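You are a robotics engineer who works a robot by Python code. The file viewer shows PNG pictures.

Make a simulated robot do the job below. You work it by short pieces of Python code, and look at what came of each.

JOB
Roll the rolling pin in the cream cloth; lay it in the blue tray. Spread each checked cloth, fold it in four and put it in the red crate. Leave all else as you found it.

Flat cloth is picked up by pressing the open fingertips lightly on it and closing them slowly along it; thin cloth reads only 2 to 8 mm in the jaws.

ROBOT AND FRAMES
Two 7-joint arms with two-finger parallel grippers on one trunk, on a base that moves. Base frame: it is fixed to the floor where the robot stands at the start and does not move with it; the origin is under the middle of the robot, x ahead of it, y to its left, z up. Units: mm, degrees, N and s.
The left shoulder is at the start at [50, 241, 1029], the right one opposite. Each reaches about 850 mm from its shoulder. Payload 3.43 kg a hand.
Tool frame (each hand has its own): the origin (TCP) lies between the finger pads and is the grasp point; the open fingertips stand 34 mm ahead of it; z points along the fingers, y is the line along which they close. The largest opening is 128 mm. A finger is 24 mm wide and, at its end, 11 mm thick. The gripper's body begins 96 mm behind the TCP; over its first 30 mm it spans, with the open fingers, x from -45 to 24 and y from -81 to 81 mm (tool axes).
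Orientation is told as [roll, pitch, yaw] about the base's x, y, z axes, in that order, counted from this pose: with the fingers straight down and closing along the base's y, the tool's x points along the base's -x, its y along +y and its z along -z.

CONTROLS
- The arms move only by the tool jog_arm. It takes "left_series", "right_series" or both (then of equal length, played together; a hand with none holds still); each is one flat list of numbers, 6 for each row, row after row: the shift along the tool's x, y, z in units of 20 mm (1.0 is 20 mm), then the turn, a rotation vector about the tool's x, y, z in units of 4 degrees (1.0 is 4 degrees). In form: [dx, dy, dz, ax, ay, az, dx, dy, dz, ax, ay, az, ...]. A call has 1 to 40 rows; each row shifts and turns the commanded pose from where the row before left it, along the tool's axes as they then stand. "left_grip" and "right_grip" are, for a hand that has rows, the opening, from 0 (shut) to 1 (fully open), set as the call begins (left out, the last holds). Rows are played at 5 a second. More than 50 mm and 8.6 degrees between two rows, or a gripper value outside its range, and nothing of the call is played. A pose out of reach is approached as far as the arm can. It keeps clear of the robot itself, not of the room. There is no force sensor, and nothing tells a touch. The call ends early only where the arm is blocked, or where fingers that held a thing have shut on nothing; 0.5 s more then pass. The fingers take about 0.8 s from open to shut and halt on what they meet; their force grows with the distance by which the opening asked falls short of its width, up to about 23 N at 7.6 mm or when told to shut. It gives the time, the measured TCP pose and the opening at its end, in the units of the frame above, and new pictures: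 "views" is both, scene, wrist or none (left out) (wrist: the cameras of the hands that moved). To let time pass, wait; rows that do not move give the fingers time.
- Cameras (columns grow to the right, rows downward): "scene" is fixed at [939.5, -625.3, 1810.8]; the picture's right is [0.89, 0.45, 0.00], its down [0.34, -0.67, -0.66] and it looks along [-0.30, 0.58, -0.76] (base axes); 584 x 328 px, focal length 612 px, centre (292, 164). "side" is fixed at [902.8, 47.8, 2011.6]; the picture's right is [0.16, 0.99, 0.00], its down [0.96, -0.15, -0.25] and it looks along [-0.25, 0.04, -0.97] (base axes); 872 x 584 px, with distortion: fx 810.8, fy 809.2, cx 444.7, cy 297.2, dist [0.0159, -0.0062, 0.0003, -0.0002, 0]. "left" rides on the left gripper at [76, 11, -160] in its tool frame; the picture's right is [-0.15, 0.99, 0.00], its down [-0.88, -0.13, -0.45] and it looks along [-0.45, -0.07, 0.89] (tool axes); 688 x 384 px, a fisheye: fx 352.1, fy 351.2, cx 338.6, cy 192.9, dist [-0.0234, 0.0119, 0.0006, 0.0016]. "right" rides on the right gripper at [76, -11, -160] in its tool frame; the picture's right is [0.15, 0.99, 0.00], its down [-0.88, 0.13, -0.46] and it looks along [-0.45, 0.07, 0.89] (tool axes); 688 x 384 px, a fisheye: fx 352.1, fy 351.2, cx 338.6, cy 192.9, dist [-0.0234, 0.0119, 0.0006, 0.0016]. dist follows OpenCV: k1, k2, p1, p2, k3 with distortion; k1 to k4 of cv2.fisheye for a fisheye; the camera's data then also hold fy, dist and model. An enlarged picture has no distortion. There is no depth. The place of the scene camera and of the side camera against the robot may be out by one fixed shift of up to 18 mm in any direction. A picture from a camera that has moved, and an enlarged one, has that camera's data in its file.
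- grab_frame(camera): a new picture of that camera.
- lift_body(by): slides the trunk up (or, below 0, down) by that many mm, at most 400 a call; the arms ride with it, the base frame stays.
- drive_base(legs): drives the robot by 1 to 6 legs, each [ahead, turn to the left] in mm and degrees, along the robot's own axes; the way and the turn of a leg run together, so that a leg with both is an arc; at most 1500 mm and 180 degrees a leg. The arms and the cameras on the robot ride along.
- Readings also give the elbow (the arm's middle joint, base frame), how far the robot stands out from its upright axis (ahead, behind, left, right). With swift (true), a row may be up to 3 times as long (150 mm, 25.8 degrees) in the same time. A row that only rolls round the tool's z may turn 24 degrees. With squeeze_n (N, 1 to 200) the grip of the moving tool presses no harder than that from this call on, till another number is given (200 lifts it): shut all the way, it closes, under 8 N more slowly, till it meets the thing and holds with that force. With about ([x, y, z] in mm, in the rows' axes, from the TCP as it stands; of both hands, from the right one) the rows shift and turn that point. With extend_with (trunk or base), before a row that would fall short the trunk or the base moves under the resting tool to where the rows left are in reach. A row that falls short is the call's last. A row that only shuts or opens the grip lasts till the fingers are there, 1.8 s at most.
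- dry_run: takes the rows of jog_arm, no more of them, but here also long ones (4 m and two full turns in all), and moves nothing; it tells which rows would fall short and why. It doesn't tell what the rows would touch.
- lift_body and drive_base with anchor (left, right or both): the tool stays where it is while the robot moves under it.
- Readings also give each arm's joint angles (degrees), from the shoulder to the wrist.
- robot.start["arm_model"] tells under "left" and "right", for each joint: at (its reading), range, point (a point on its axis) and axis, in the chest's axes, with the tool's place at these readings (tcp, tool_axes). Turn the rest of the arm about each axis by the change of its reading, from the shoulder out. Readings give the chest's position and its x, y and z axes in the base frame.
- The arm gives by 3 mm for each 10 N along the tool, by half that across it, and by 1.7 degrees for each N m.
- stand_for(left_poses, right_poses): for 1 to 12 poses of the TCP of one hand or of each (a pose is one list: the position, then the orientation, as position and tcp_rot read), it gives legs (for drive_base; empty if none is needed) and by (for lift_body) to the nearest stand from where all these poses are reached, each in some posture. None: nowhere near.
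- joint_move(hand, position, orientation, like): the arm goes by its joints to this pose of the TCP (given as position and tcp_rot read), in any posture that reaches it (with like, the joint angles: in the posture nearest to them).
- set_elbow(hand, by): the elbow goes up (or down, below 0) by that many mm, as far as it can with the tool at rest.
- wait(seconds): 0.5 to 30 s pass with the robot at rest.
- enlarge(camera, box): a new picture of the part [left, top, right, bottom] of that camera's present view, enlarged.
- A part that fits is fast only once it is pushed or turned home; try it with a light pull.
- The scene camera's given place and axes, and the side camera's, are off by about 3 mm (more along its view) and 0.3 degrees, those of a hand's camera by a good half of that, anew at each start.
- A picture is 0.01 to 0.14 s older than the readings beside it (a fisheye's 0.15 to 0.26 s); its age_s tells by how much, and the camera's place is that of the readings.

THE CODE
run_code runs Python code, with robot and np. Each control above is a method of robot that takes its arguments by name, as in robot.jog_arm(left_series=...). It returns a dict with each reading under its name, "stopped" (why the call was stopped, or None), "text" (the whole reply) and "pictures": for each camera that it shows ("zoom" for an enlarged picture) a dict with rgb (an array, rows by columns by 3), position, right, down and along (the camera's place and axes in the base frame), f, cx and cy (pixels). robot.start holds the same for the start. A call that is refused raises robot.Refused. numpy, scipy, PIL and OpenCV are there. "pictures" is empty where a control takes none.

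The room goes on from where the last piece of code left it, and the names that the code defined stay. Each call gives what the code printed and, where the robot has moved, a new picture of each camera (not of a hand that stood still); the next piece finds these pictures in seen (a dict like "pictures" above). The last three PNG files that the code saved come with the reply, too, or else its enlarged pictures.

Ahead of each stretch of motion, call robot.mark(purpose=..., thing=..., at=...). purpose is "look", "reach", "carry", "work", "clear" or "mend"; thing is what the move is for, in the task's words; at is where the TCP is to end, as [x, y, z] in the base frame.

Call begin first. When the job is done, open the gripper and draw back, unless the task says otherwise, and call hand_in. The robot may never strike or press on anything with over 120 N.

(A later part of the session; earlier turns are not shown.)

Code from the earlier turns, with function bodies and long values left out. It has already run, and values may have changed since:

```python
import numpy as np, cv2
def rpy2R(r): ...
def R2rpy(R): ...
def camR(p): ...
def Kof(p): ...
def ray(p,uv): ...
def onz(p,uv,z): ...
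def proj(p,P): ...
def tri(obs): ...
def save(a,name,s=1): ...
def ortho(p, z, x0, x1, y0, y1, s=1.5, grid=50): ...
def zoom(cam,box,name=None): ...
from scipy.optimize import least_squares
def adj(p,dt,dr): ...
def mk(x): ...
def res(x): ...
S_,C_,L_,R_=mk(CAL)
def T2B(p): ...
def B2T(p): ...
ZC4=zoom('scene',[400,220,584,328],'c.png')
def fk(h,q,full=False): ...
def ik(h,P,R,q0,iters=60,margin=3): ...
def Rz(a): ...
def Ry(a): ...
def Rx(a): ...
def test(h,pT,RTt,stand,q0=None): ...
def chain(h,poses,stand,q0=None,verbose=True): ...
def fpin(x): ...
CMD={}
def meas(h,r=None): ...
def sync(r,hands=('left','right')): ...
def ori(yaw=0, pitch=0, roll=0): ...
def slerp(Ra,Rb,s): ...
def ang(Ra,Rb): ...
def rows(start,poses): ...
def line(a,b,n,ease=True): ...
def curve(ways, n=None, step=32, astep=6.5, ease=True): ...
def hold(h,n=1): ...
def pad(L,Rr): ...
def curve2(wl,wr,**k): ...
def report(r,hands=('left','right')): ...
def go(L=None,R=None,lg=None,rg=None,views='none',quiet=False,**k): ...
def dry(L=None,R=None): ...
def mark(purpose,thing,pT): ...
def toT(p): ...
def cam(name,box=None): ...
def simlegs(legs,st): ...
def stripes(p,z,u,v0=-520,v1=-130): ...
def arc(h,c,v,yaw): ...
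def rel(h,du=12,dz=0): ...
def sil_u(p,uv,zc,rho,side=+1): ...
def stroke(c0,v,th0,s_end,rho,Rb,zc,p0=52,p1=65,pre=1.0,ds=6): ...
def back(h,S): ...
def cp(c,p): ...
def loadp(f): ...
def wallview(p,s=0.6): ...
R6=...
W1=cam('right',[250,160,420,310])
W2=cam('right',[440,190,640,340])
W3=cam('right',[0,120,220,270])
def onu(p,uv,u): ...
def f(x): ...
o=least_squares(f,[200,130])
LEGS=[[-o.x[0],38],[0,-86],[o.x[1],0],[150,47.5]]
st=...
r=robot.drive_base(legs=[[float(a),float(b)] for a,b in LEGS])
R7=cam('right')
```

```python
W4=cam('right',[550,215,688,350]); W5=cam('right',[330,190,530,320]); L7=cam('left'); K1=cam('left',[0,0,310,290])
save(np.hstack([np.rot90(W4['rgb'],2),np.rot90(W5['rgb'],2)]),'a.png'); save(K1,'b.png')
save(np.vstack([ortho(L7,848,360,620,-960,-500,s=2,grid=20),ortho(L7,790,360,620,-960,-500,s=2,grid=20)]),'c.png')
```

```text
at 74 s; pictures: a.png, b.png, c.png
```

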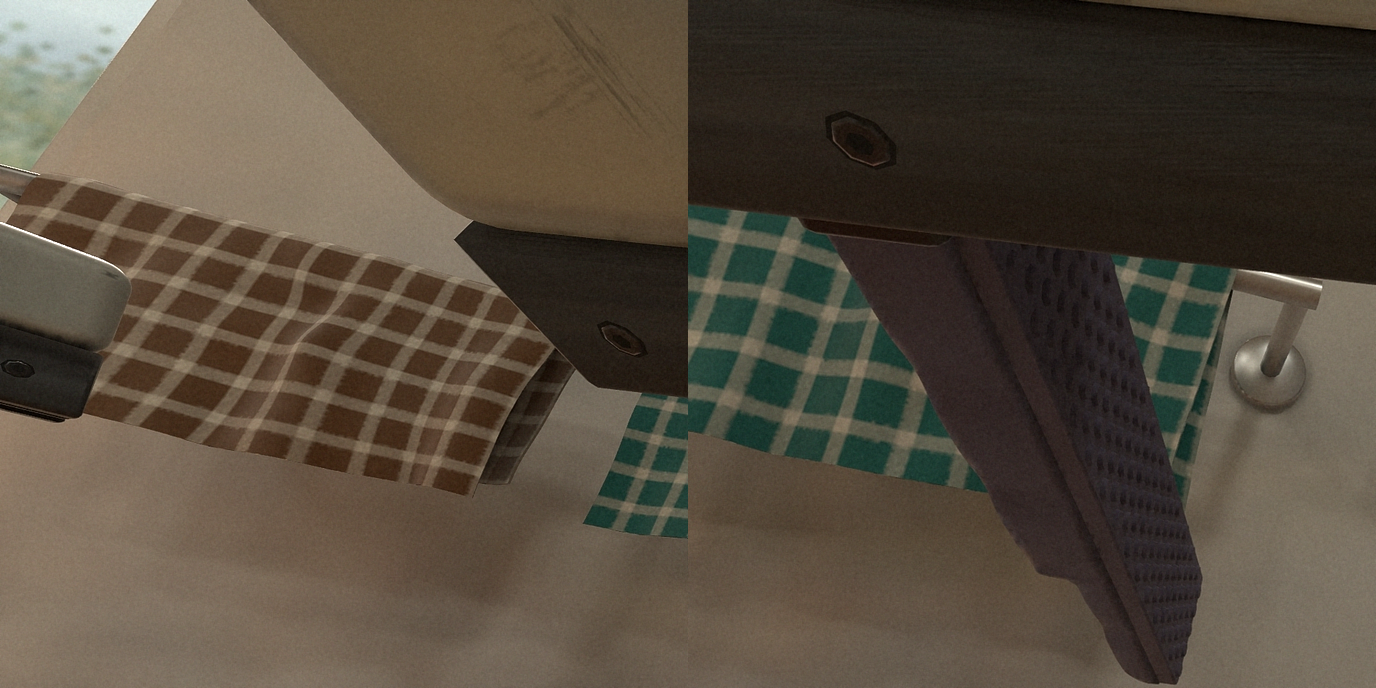

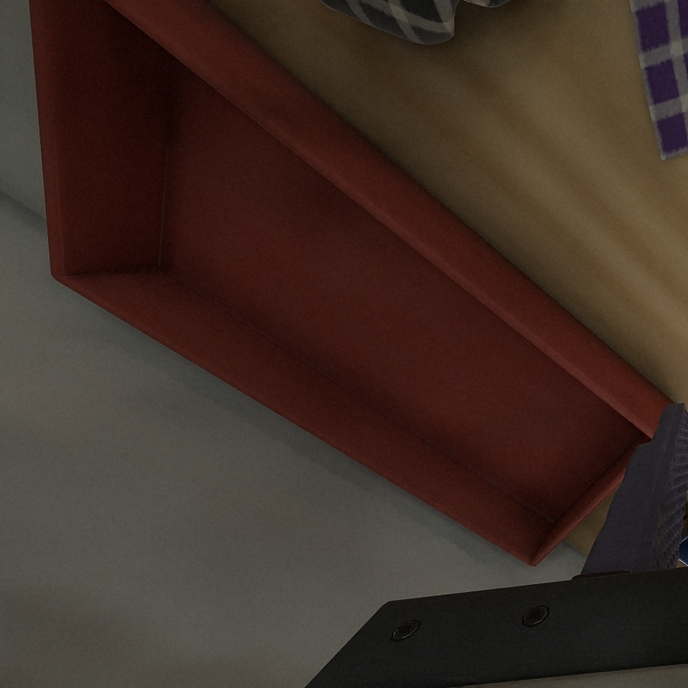

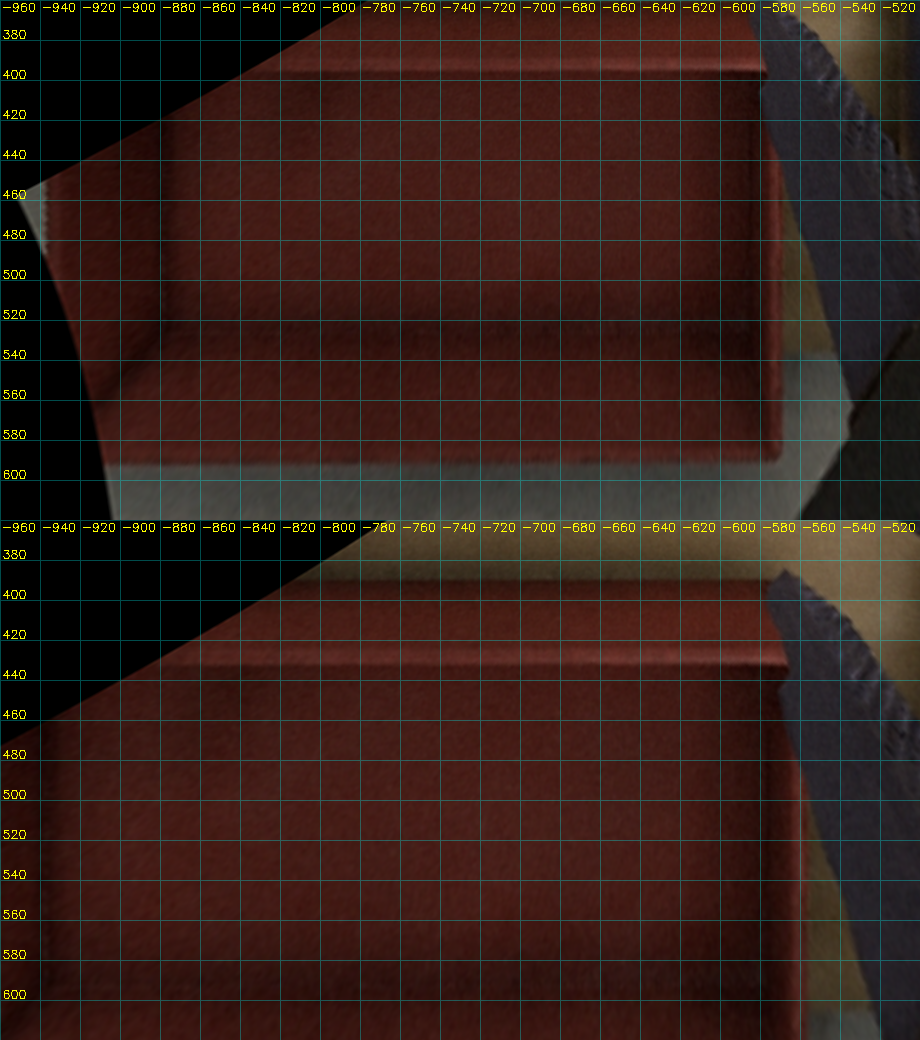

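```python
mark('reach','purple checked cloth',(241,-682,815))
wl=[CMD['left'],((255,-665,900),ori(52)),((241,-682,860),ori(52))]
wr=[CMD['right'],((110,-760,905),ori(-24,15)),((70,-722,860),ori(-27))]
Lp,Rp=curve2(wl,wr,astep=7); print(len(Lp)); d=dry(Lp,Rp)
r=go(Lp,Rp,lg=29,rg=29)
L8=cam('left');R8=cam('right')
save(np.hstack([ortho(L8,783,170,310,-760,-610,s=4,grid=20),ortho(R8,783,10,150,-790,-640,s=4,grid=20)]),'a.png')
```

```text
12
every row is in reach
left T [ 240.1 -682.2  860.1] err [-0.9 -0.2  0.1] aerr 0.2 w 30.2 q [114, 2, -100, 72, -64, 90, -62]
right T [  69.4 -721.8  860.1] err [-0.6  0.2  0.1] aerr 0.2 w 28.9 q [128, 28, -100, 123, -57, 80, -64]
t 77.2 stopped None chest [-229.4 -652.1  964.2]
at 77 s; pictures: scene, right, left, side, a.png
```

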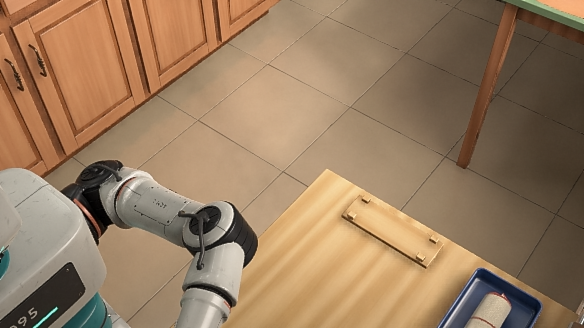

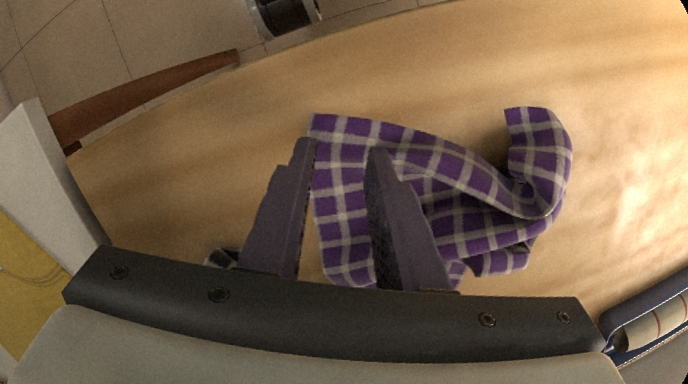

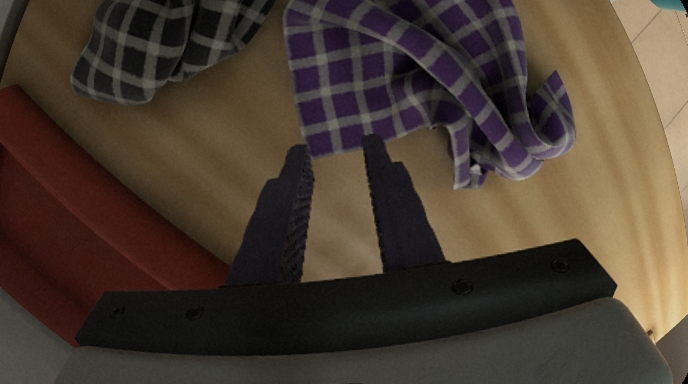

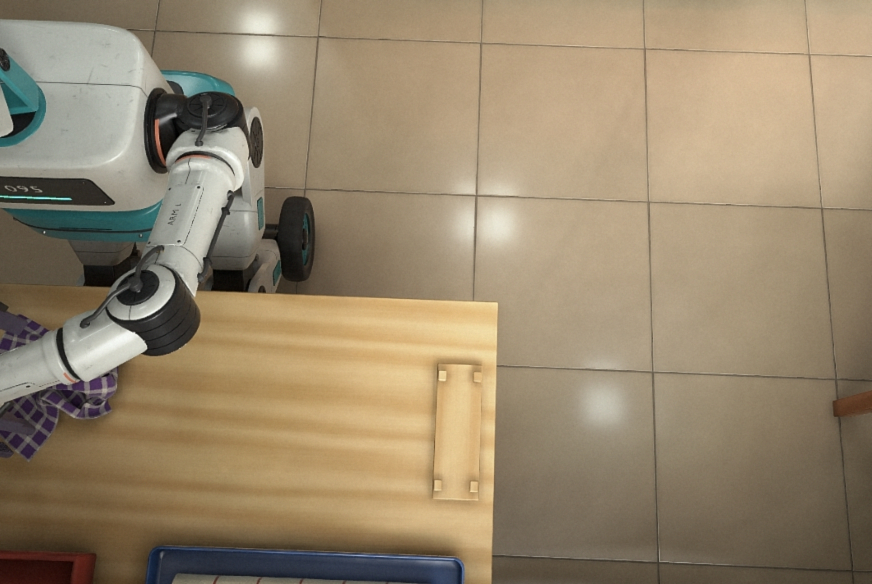

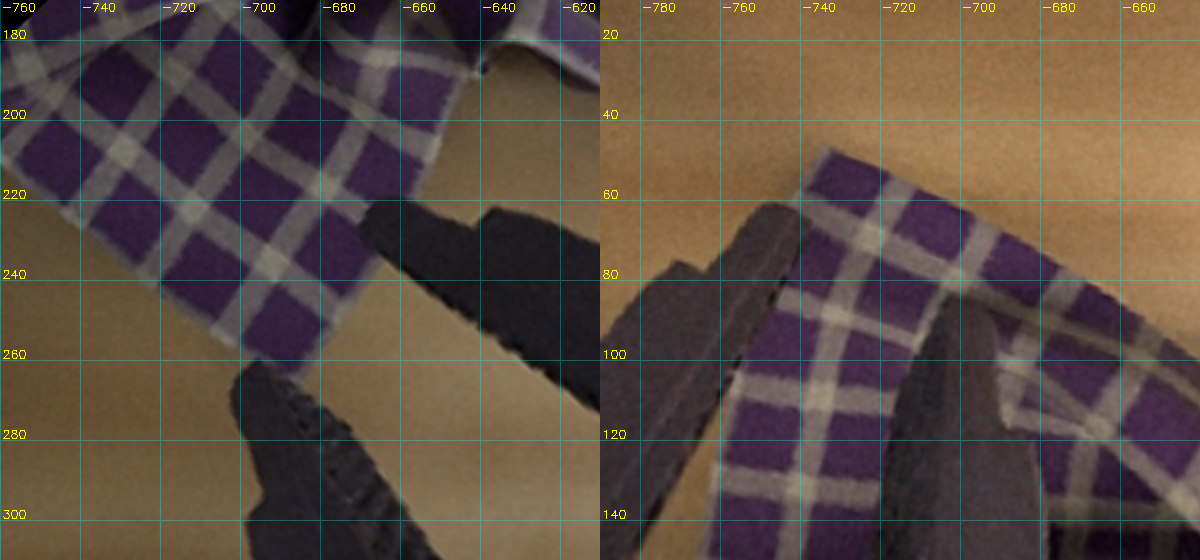

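```python
r=go(line(CMD['left'],((239.3,-684,814.5),ori(52)),5),line(CMD['right'],((71,-721.5,814.5),ori(-27)),5))
```

```text
left T [ 239.1 -684.7  815.6] err [-0.2 -0.7  1.1] aerr 0.1 w 28.1 q [110, 3, -102, 75, -68, 86, -60]
right T [  70.4 -721.6  815.7] err [-0.6 -0.1  1.2] aerr 0.2 w 28.9 q [124, 27, -104, 126, -64, 75, -61]
t 79.1 stopped None chest [-229.4 -652.1  964.2]
at 79 s; pictures: scene, right, left, side
```

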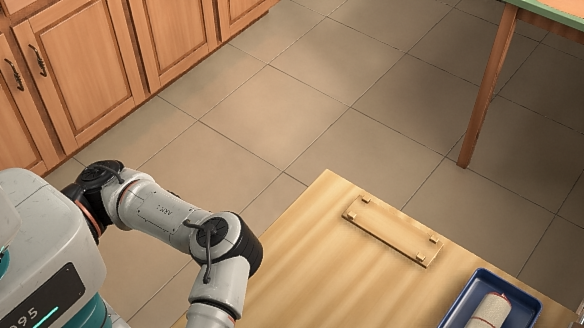

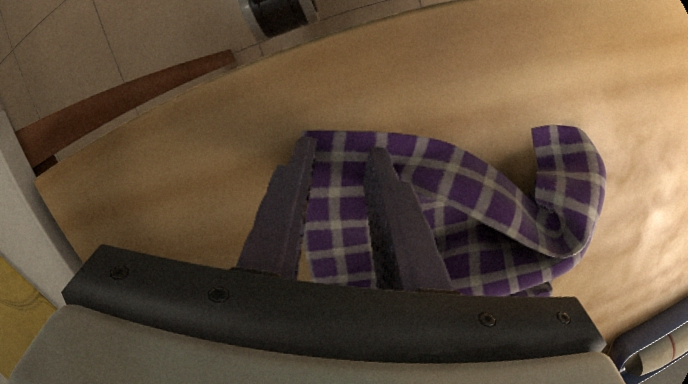

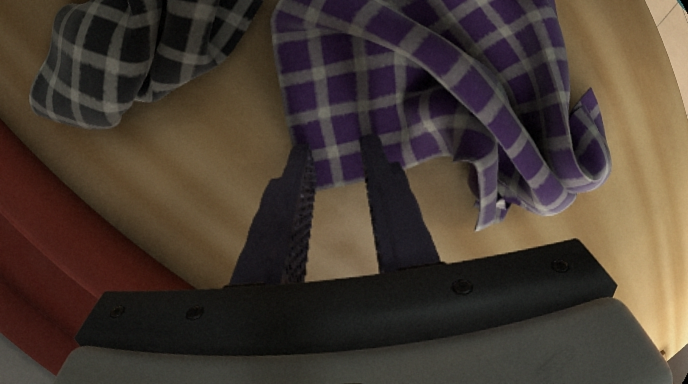

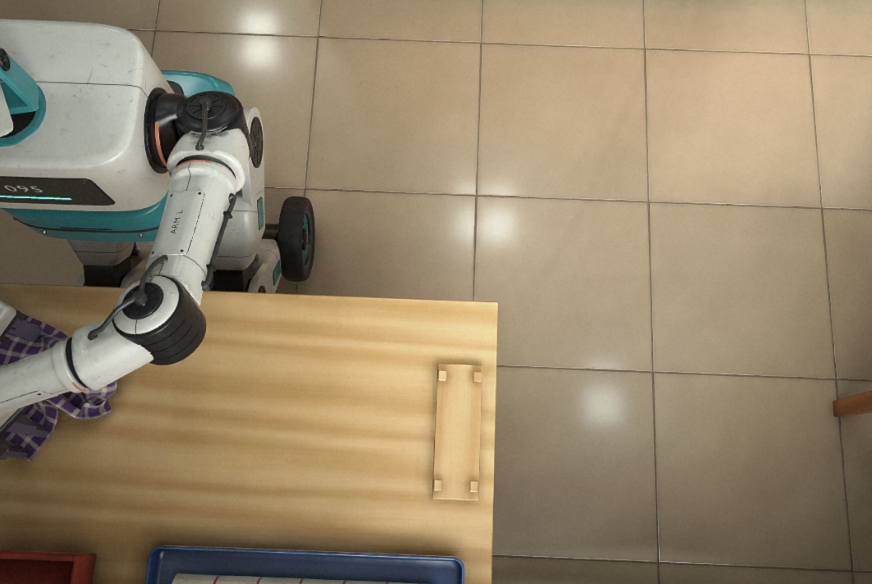

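```python
def pinch(hands=('left','right'),sq=7.5):
    L=hold('left') if 'left' in hands else None; R=hold('right') if 'right' in hands else None
    r=go(L,R,lg=0,rg=0,squeeze_n=sq)
    r=go(L,R,lg=0,rg=0,squeeze_n=200)
    return r
def tipsview(name='a.png'): save(np.hstack([cam('left',[240,70,440,240])['rgb'],cam('right',[240,70,440,240])['rgb']]),name)
mark('work','purple checked cloth',(239,-684,815))
r=pinch(); tipsview()
```

```text
left T [ 238.8 -684.3  815.7] err [-0.5 -0.3  1.2] aerr 0.4 w 2.7 q [110, 3, -102, 75, -68, 85, -60]
right T [  70.3 -721.1  815.7] err [-0.7  0.4  1.2] aerr 0.3 w 2.4 q [124, 27, -104, 126, -64, 75, -61]
t 81.3 stopped None chest [-229.4 -652.1  964.2]
left T [ 238.8 -684.3  815.7] err [-0.5 -0.3  1.2] aerr 0.4 w 2.7 q [110, 3, -102, 75, -68, 85, -60]
right T [  70.3 -721.1  815.7] err [-0.7  0.4  1.2] aerr 0.3 w 2.4 q [124, 27, -104, 126, -64, 75, -61]
t 81.6 stopped None chest [-229.4 -652.1  964.2]
at 82 s; pictures: scene, right, left, side, a.png
```

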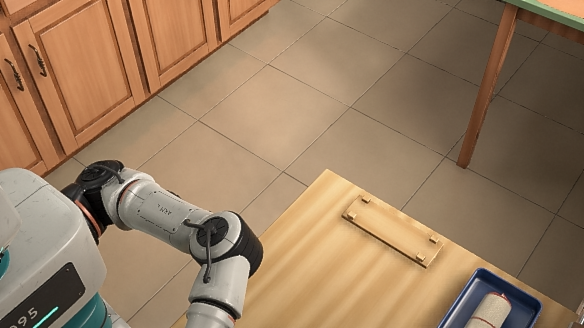

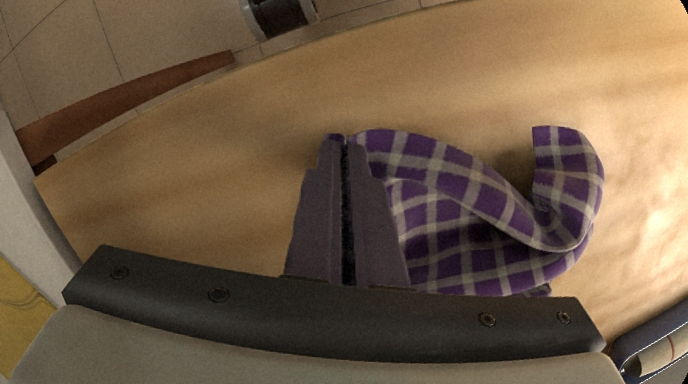

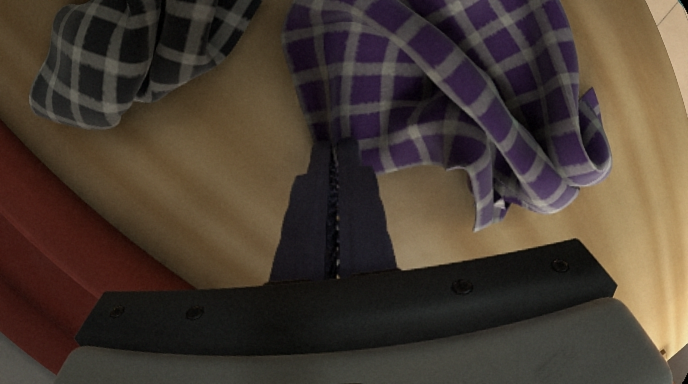

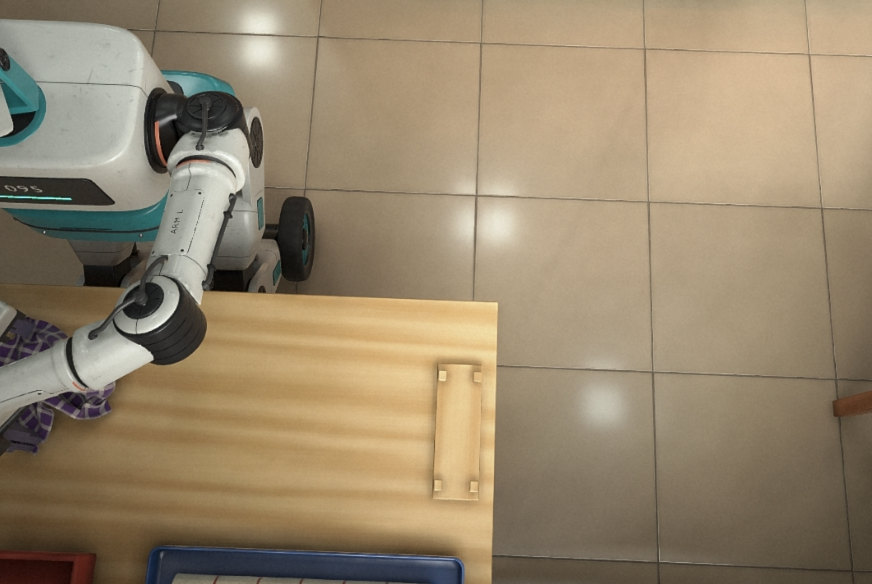

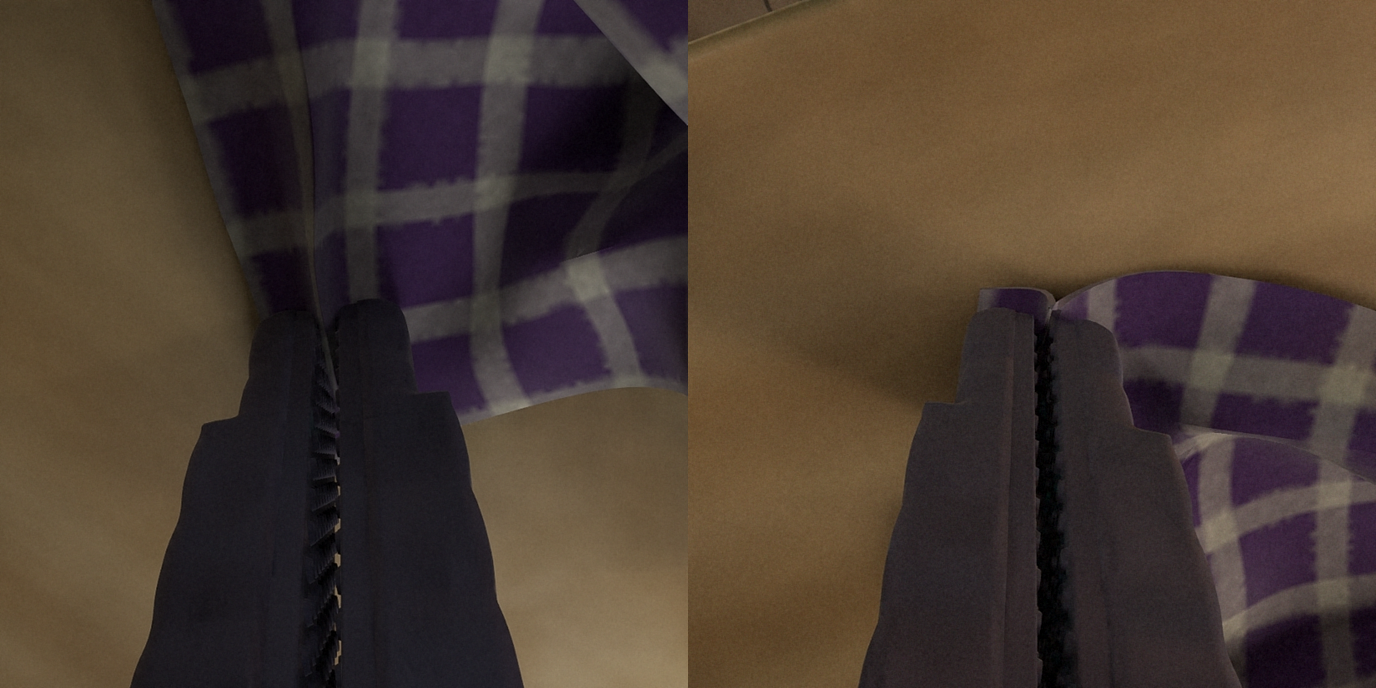

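```python
def tip(p,R): return (np.array(p,float)-R[:,2]*34,R)
def tipof(h): p,R=CMD[h]; return p+R[:,2]*34
mark('work','purple checked cloth',(295,-470,1075))
r=robot.lift_body(by=136); sync(r); report(r)
wl=[CMD['left'],tip((280,-620,1010),ori(22,6,6)),tip((300,-455,1045),ori(0,10,12))]
wr=[CMD['right'],tip((84,-632,1010),ori(-12,0,8)),tip((92,-455,1045),ori(0,0,22))]
Lp,Rp=curve2(wl,wr,step=24); print(len(Lp)); d=dry(Lp,Rp)
if 'every row is in reach' in d['text']: r=go(Lp,Rp)
```

```text
left T [ 238.8 -684.3  950. ] err [0. 0. 0.] aerr 0.0 w 2.7 q [111, 3, -103, 75, -67, 85, -60]
right T [  70.6 -722.2  950.5] err [0. 0. 0.] aerr 0.0 w 2.4 q [124, 27, -105, 126, -64, 75, -61]
t 83.8 stopped None chest [-229.1 -652.1 1101. ]
13
every row is in reach
left T [ 293.8 -461.1 1077.7] err [-0.3  0.9 -0.1] aerr 0.5 w 2.7 q [123, 27, -101, 81, -77, 102, -131]
right T [  92.8 -467.8 1077.1] err [ 0.8 -0.1  0.6] aerr 0.5 w 2.2 q [122, -3, -86, 86, -58, 72, -88]
t 87.0 stopped None chest [-229.1 -652.2 1100.4]
at 87 s; pictures: scene, right, left, side
```

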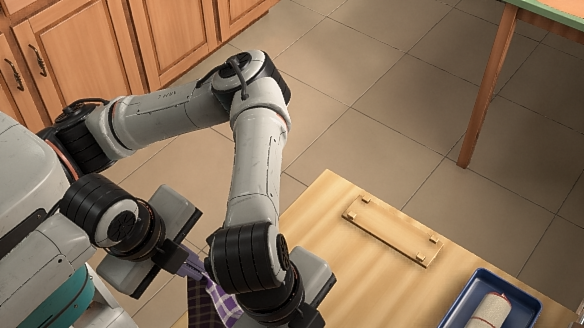

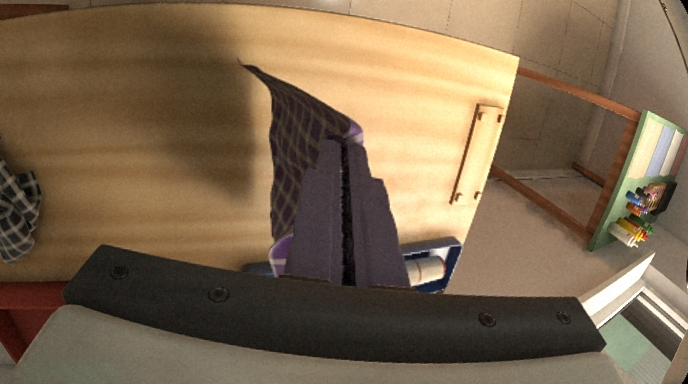

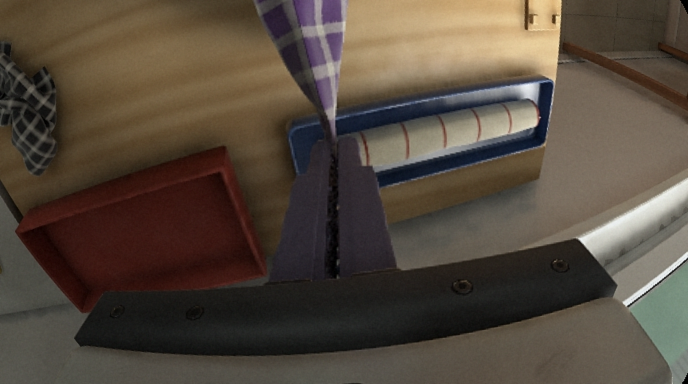

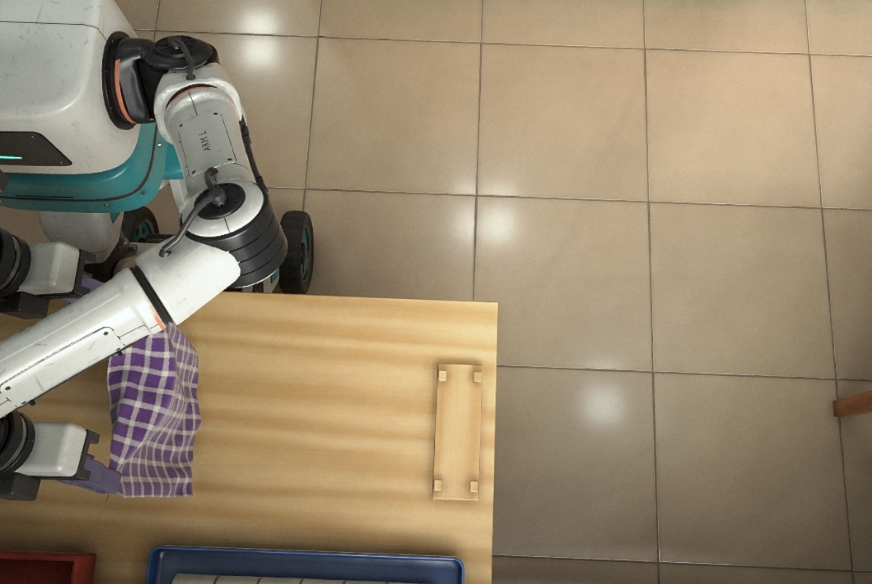

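```python
Z=cam('side',[20,270,300,520]); save(Z,'a.png')
def sideview(p,v,u0,u1,z0,z1,s=2.5,grid=20):
    us=np.arange(u0,u1,1/s); zs=np.arange(z1,z0,-1/s); Zz,U=np.meshgrid(zs,us,indexing='ij')
    uv=proj(p,np.c_[U.ravel(),np.full(U.size,v),Zz.ravel()]).astype(np.float32)
    im=cv2.remap(np.ascontiguousarray(p['rgb']),uv[:,0].reshape(U.shape),uv[:,1].reshape(U.shape),cv2.INTER_CUBIC)
    for u in range(int(u0),int(u1),50): cv2.putText(im,str(u),(int((u-u0)*s),12),0,0.4,(255,255,0),1); cv2.line(im,(int((u-u0)*s),0),(int((u-u0)*s),20),(0,255,255),1)
    for z in range(int(z0),int(z1),20): cv2.putText(im,str(z),(0,int((z1-z)*s)),0,0.4,(255,255,0),1); cv2.line(im,(0,int((z1-z)*s)),(20,int((z1-z)*s)),(0,255,255),1)
    return im
save(sideview(Z,-452,20,380,760,1100),'b.png'); save(cam('right',[200,30,420,290]),'c.png')
```

```text
at 90 s; pictures: a.png, b.png, c.png
```

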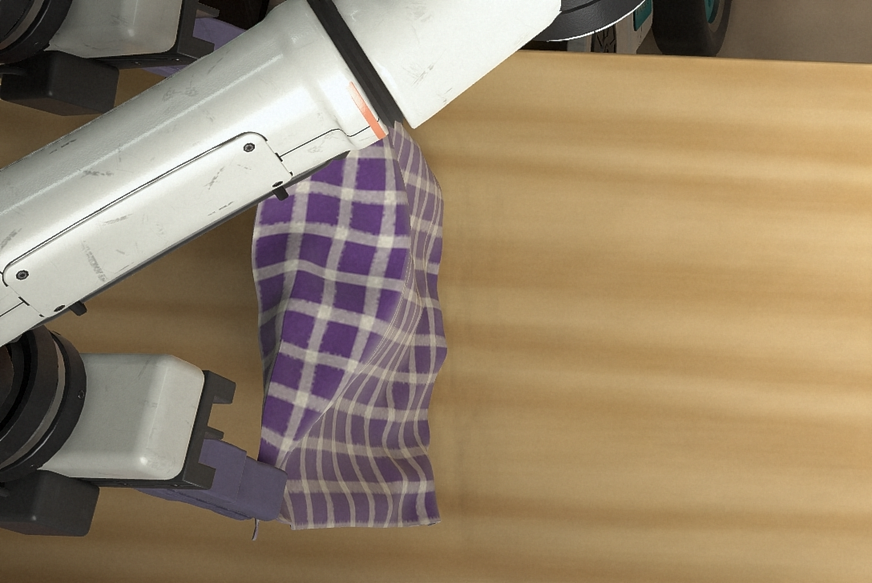

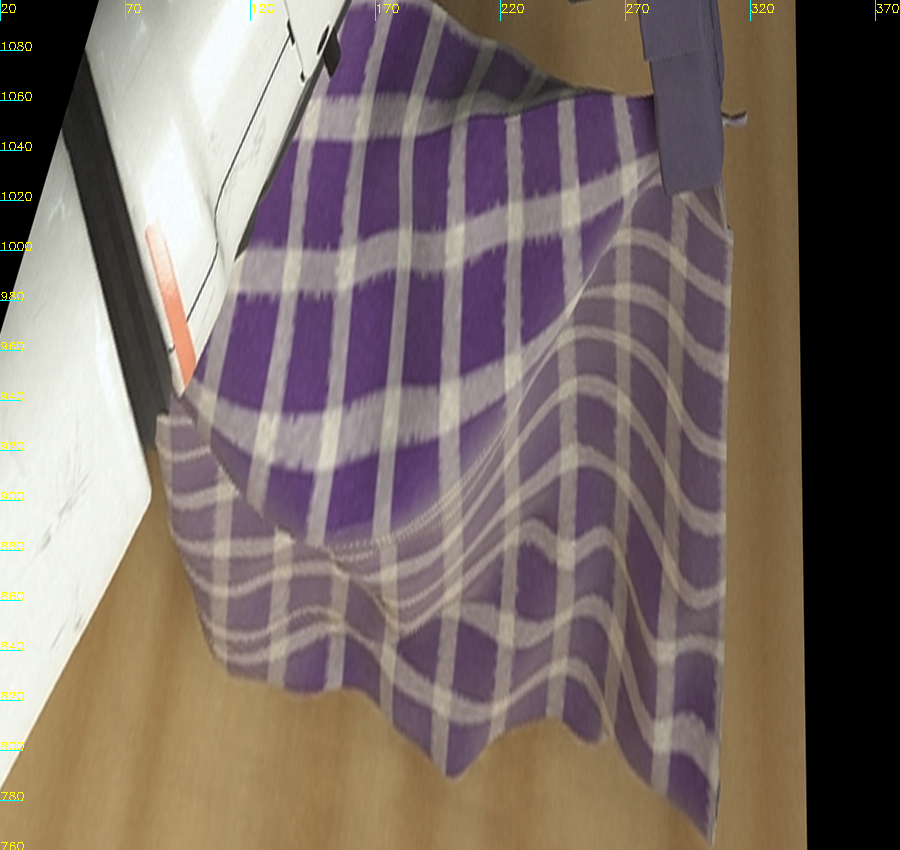

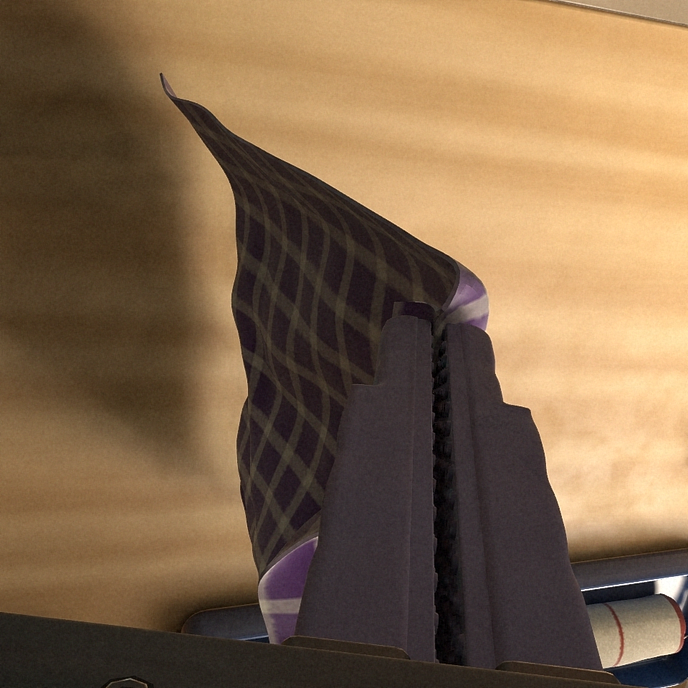

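```python
mark('work','purple checked cloth',(305,-724,819))
prof=[(-476,1016,1),(-548,944,.9),(-624,870,.7),(-688,812,.3),(-724,785,0)]
wl=[CMD['left']]+[tip((305,v,z),ori(0,8*k,14*k)) for v,z,k in prof]
wr=[CMD['right']]+[tip((73,v,z),ori(0,0,20*k)) for v,z,k in prof]
Lp,Rp=curve2(wl,wr,step=20); print(len(Lp)); d=dry(Lp,Rp)
if 'every row is in reach' in d['text']:
    r=go(Lp,Rp)
```

```text
19
every row is in reach
left T [ 305.  -724.1  820. ] err [-0.  -0.1  1. ] aerr 0.0 w 2.7 q [90, -12, -102, 44, -81, 82, -125]
right T [  72.9 -724.   819.1] err [-0.1  0.   0.1] aerr 0.5 w 2.2 q [111, 22, -120, 128, -86, 61, -80]
t 93.9 stopped None chest [-229.2 -652.  1100.1]
at 94 s; pictures: scene, right, left, side
```

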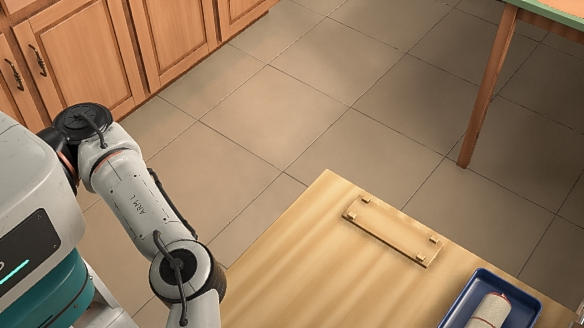

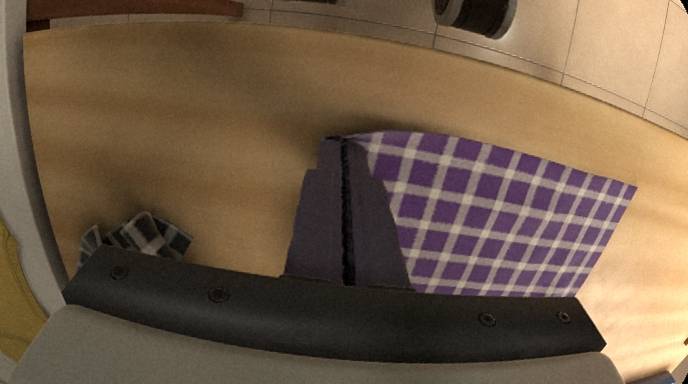

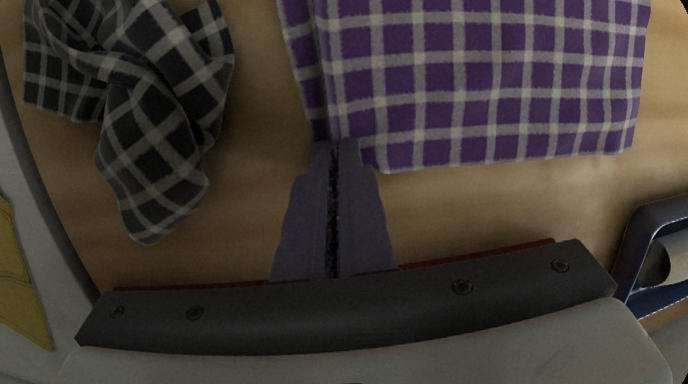

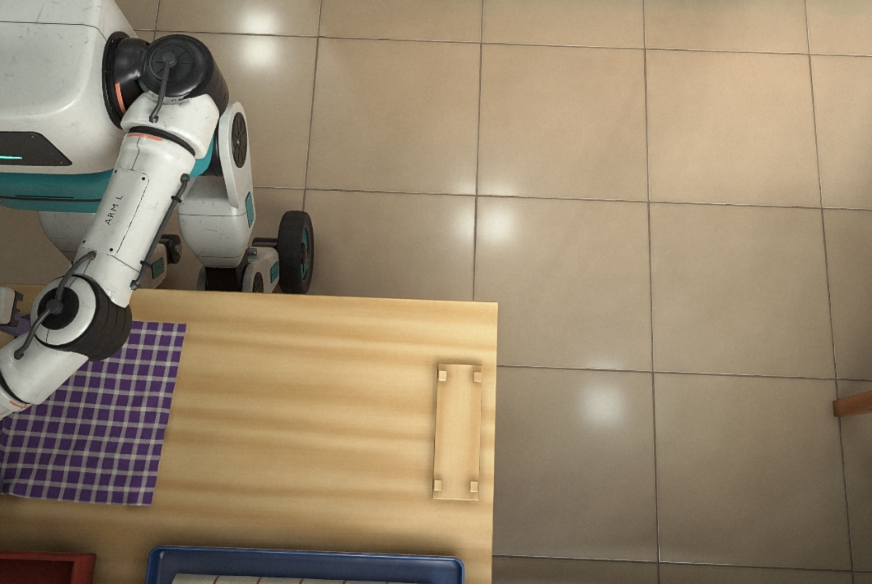

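```python
mark('clear','purple checked cloth',(305,-738,865))
def sh(h,d,R=None): p,Q=CMD[h]; return (p+np.array(d,float),Q if R is None else R)
def both(d,n=2,**k): return go(line(CMD['left'],sh('left',d),n,ease=False),line(CMD['right'],sh('right',d),n,ease=False),**k)
r=both((0,-12,1),2,lg=30,rg=30)
r=both((0,0,45),3)
def tops(z=783,box=(20,380,-790,-440),s=1.25,name='a.png',cams=('left','right','side')):
    ps=[cam(c) for c in cams]; save(np.hstack([ortho(p,z,*box,s=s,grid=50) for p in ps]),name); return ps
L9,R9,S9=tops()
```

```text
left T [ 305.5 -735.9  821.2] err [0.5 0.1 1.2] aerr 0.5 w 29.7 q [90, -15, -102, 40, -81, 82, -126]
right T [  72.3 -735.4  819.9] err [-0.7  0.6 -0.1] aerr 0.5 w 30.2 q [112, 24, -120, 129, -87, 61, -80]
t 94.9 stopped None chest [-229.2 -652.1 1100. ]
left T [ 305.7 -736.2  865.9] err [ 0.7 -0.2  0.9] aerr 0.4 w 29.7 q [94, -14, -100, 41, -79, 86, -125]
right T [  72.5 -735.4  866. ] err [-0.5  0.6  1. ] aerr 0.5 w 30.2 q [117, 26, -116, 130, -78, 65, -84]
t 96.0 stopped None chest [-229.1 -652.1 1100.1]
at 96 s; pictures: scene, right, left, side, a.png
```

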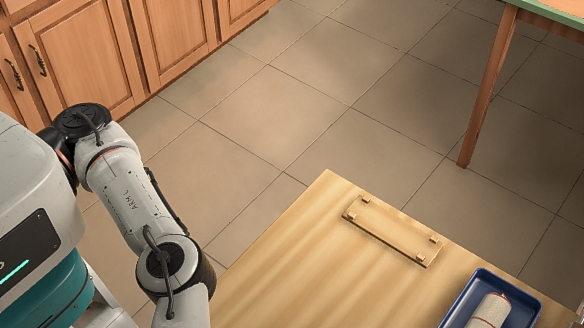

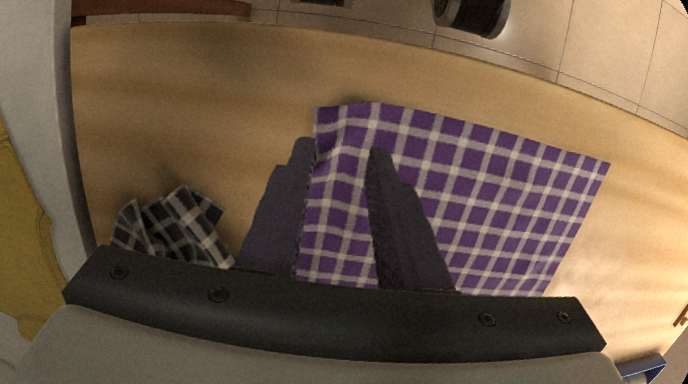

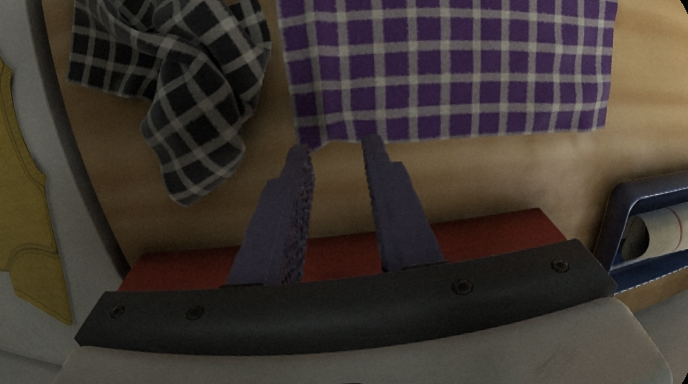

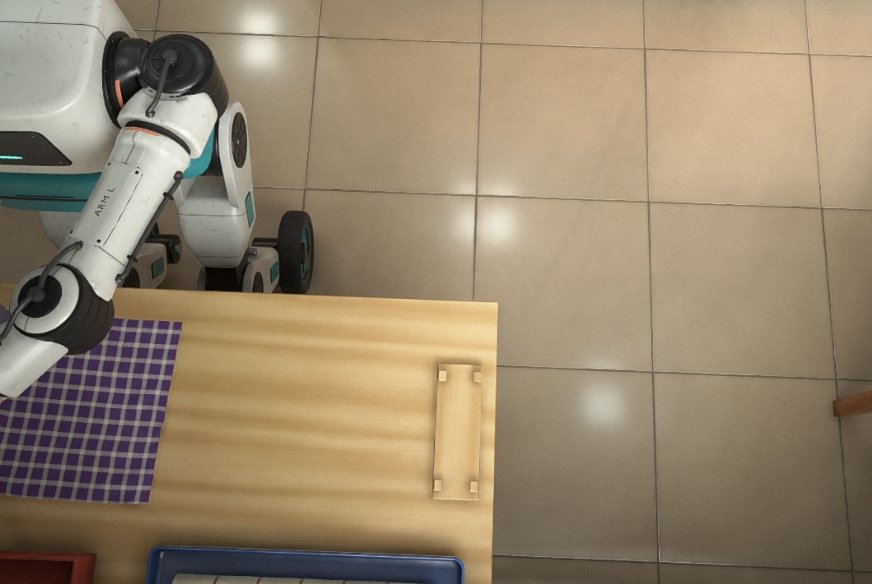

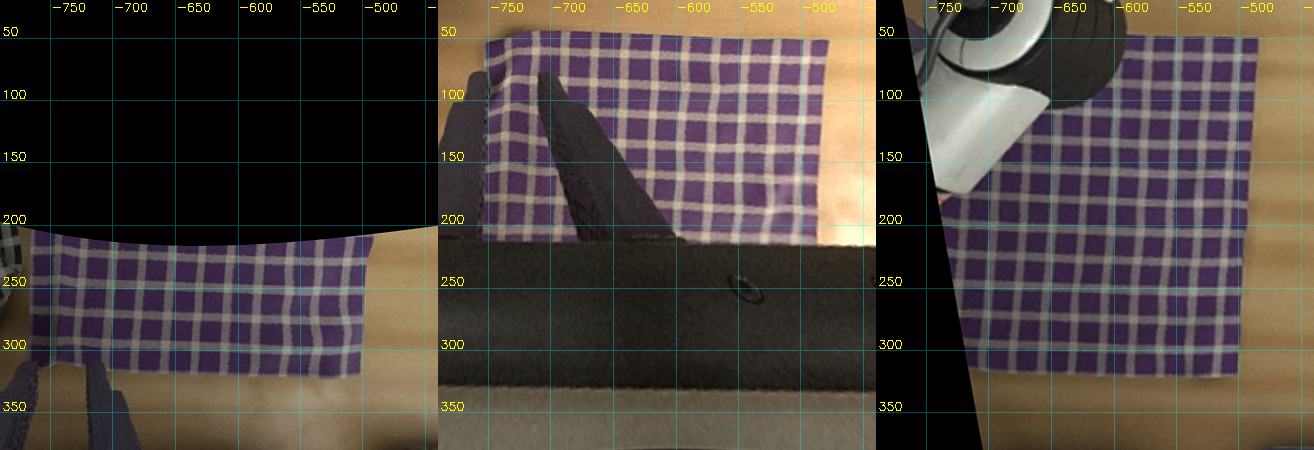

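```python
mark('reach','purple checked cloth',(298,-744,815))
r=go(line(CMD['left'],((297,-744,814.3),ori(-2)),5),line(CMD['right'],((68,-734,814.4),ori(-2)),5),lg=25,rg=25)
mark('work','purple checked cloth',(302,-530,819))
r=pinch(); L9,R9,S9=tops(); tipsview('b.png')
```

```text
left T [ 297.6 -744.3  815.9] err [ 0.6 -0.3  1.6] aerr 0.5 w 24.6 q [89, -16, -102, 41, -81, 82, -126]
right T [  67.5 -732.9  815.7] err [-0.5  1.1  1.3] aerr 0.4 w 25.1 q [112, 22, -121, 129, -87, 60, -77]
t 97.5 stopped None chest [-229.4 -652.1 1100.8]
left T [ 297.1 -744.   815.9] err [0.1 0.  1.6] aerr 0.5 w 2.4 q [89, -15, -102, 41, -81, 82, -126]
right T [  67.4 -733.1  815.7] err [-0.6  0.9  1.3] aerr 0.3 w 3.0 q [112, 22, -121, 130, -88, 60, -76]
t 99.2 stopped None chest [-229.5 -652.1 1100.8]
left T [ 297.1 -744.   815.8] err [0.1 0.  1.5] aerr 0.4 w 2.4 q [89, -15, -102, 41, -81, 82, -126]
right T [  67.4 -733.1  815.7] err [-0.6  0.9  1.3] aerr 0.3 w 3.0 q [112, 22, -121, 130, -88, 60, -76]
t 99.5 stopped None chest [-229.5 -652.1 1100.8]
at 100 s; pictures: scene, right, left, side, a.png, b.png
```

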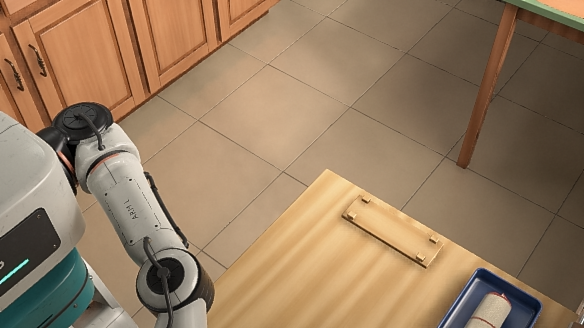

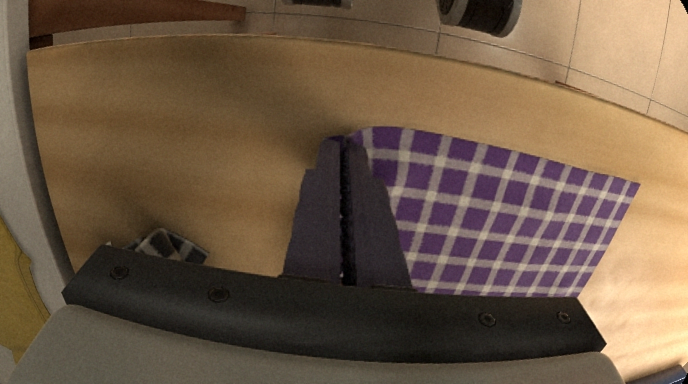

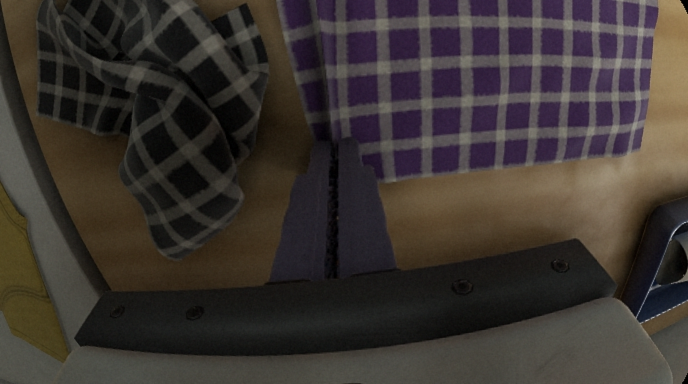

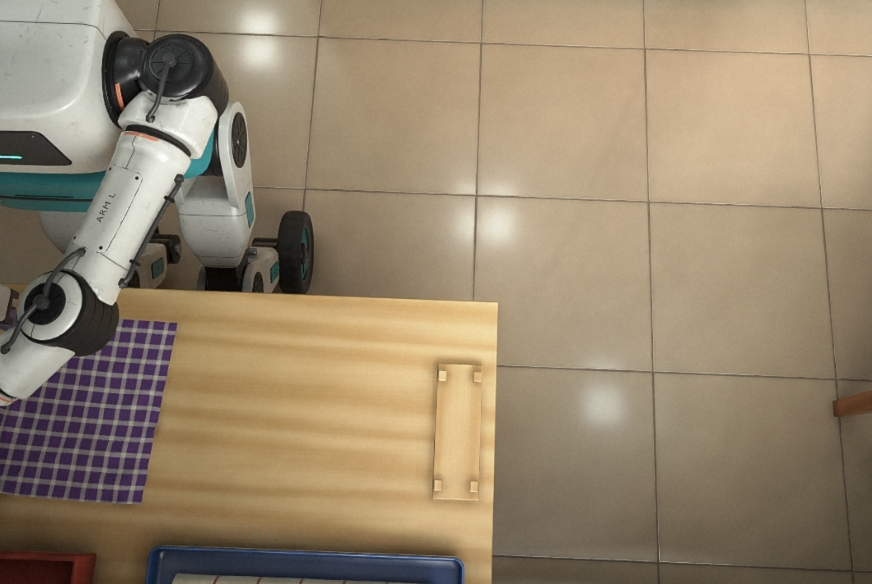

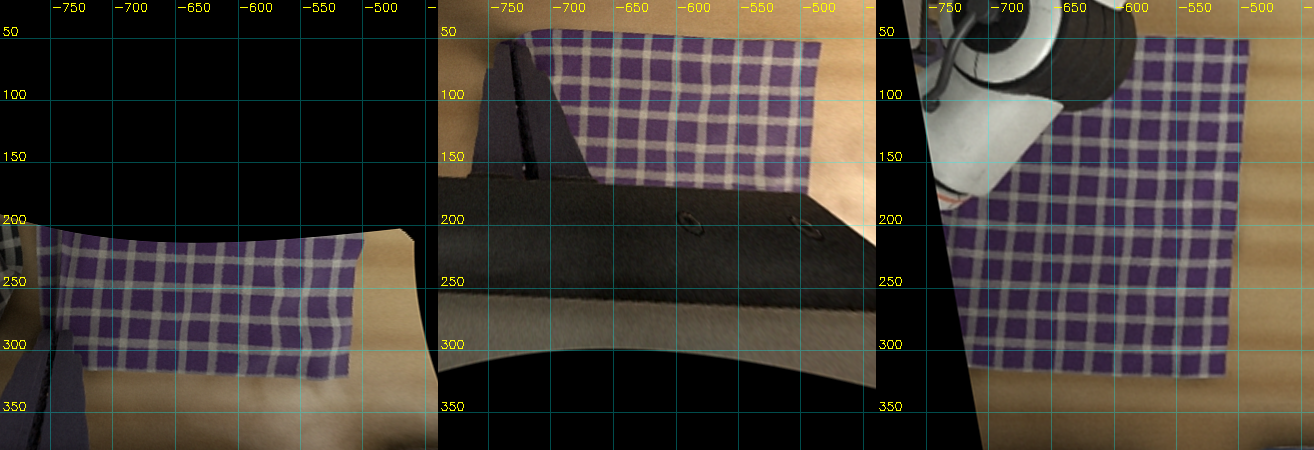

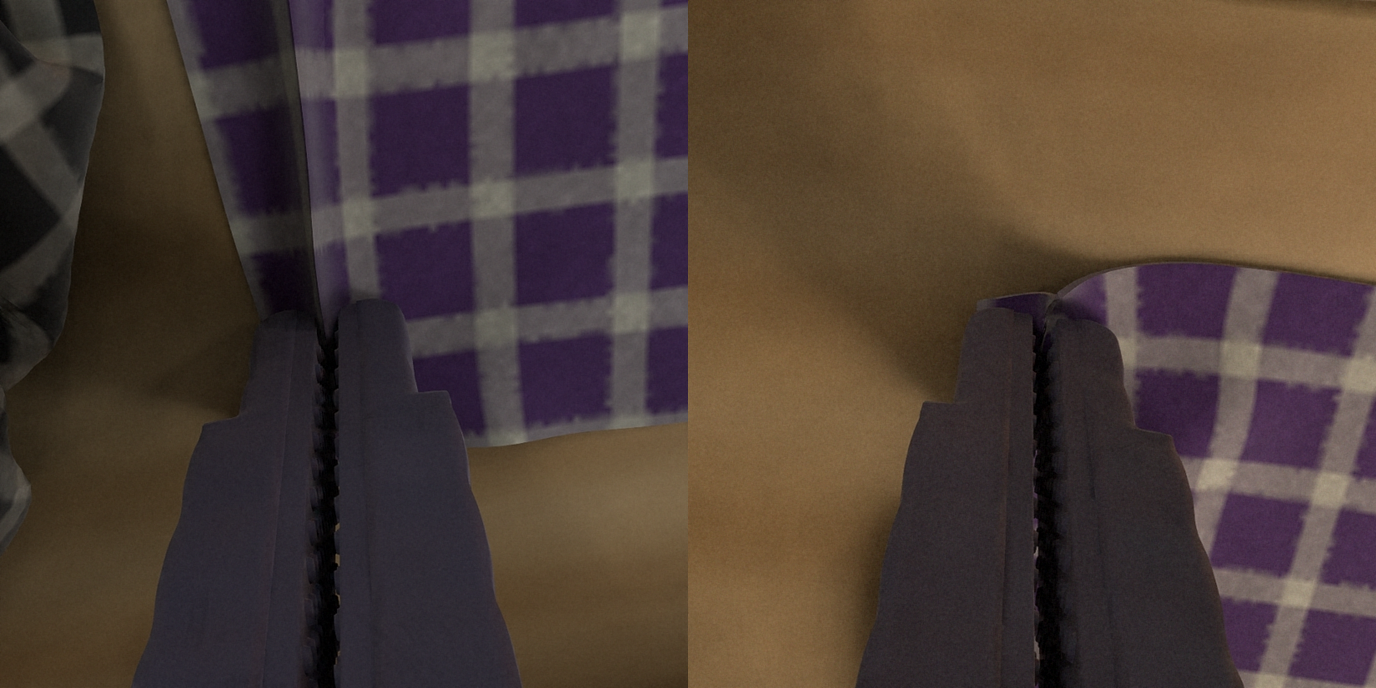

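```python
def foldpath(h,end,Rend,H=75,n=17,Rmid=None):
    a=tipof(h); Ra=CMD[h][1]; b=np.array(end,float); out=[]
    for i in range(1,n+1):
        s=i/n; t=np.pi*s
        k=0.75*(1-np.cos(t))/2+0.25*s
        p=a+(b-a)*k; p[2]+=H*np.sin(t)**1.0
        R=slerp(Ra,Rend,s)
        out.append(tip(p,R))
    return out
Lp=foldpath('left',(304,-548,786),ori(-5)); Rp=foldpath('right',(71,-520,786),ori(-5))
d=dry(Lp,Rp)
if 'every row is in reach' in d['text']:
    r=go(Lp,Rp); L9,R9,S9=tops()
```

```text
every row is in reach
left T [ 303.3 -548.4  820.9] err [-0.7 -0.4  0.9] aerr 0.5 w 2.4 q [95, 20, -106, 76, -82, 78, -131]
right T [  71.8 -519.3  821.5] err [0.8 0.7 1.5] aerr 0.3 w 3.0 q [107, -15, -111, 92, -72, 65, -74]
t 103.4 stopped None chest [-229.2 -652.1 1099.9]
at 103 s; pictures: scene, right, left, side, a.png
```

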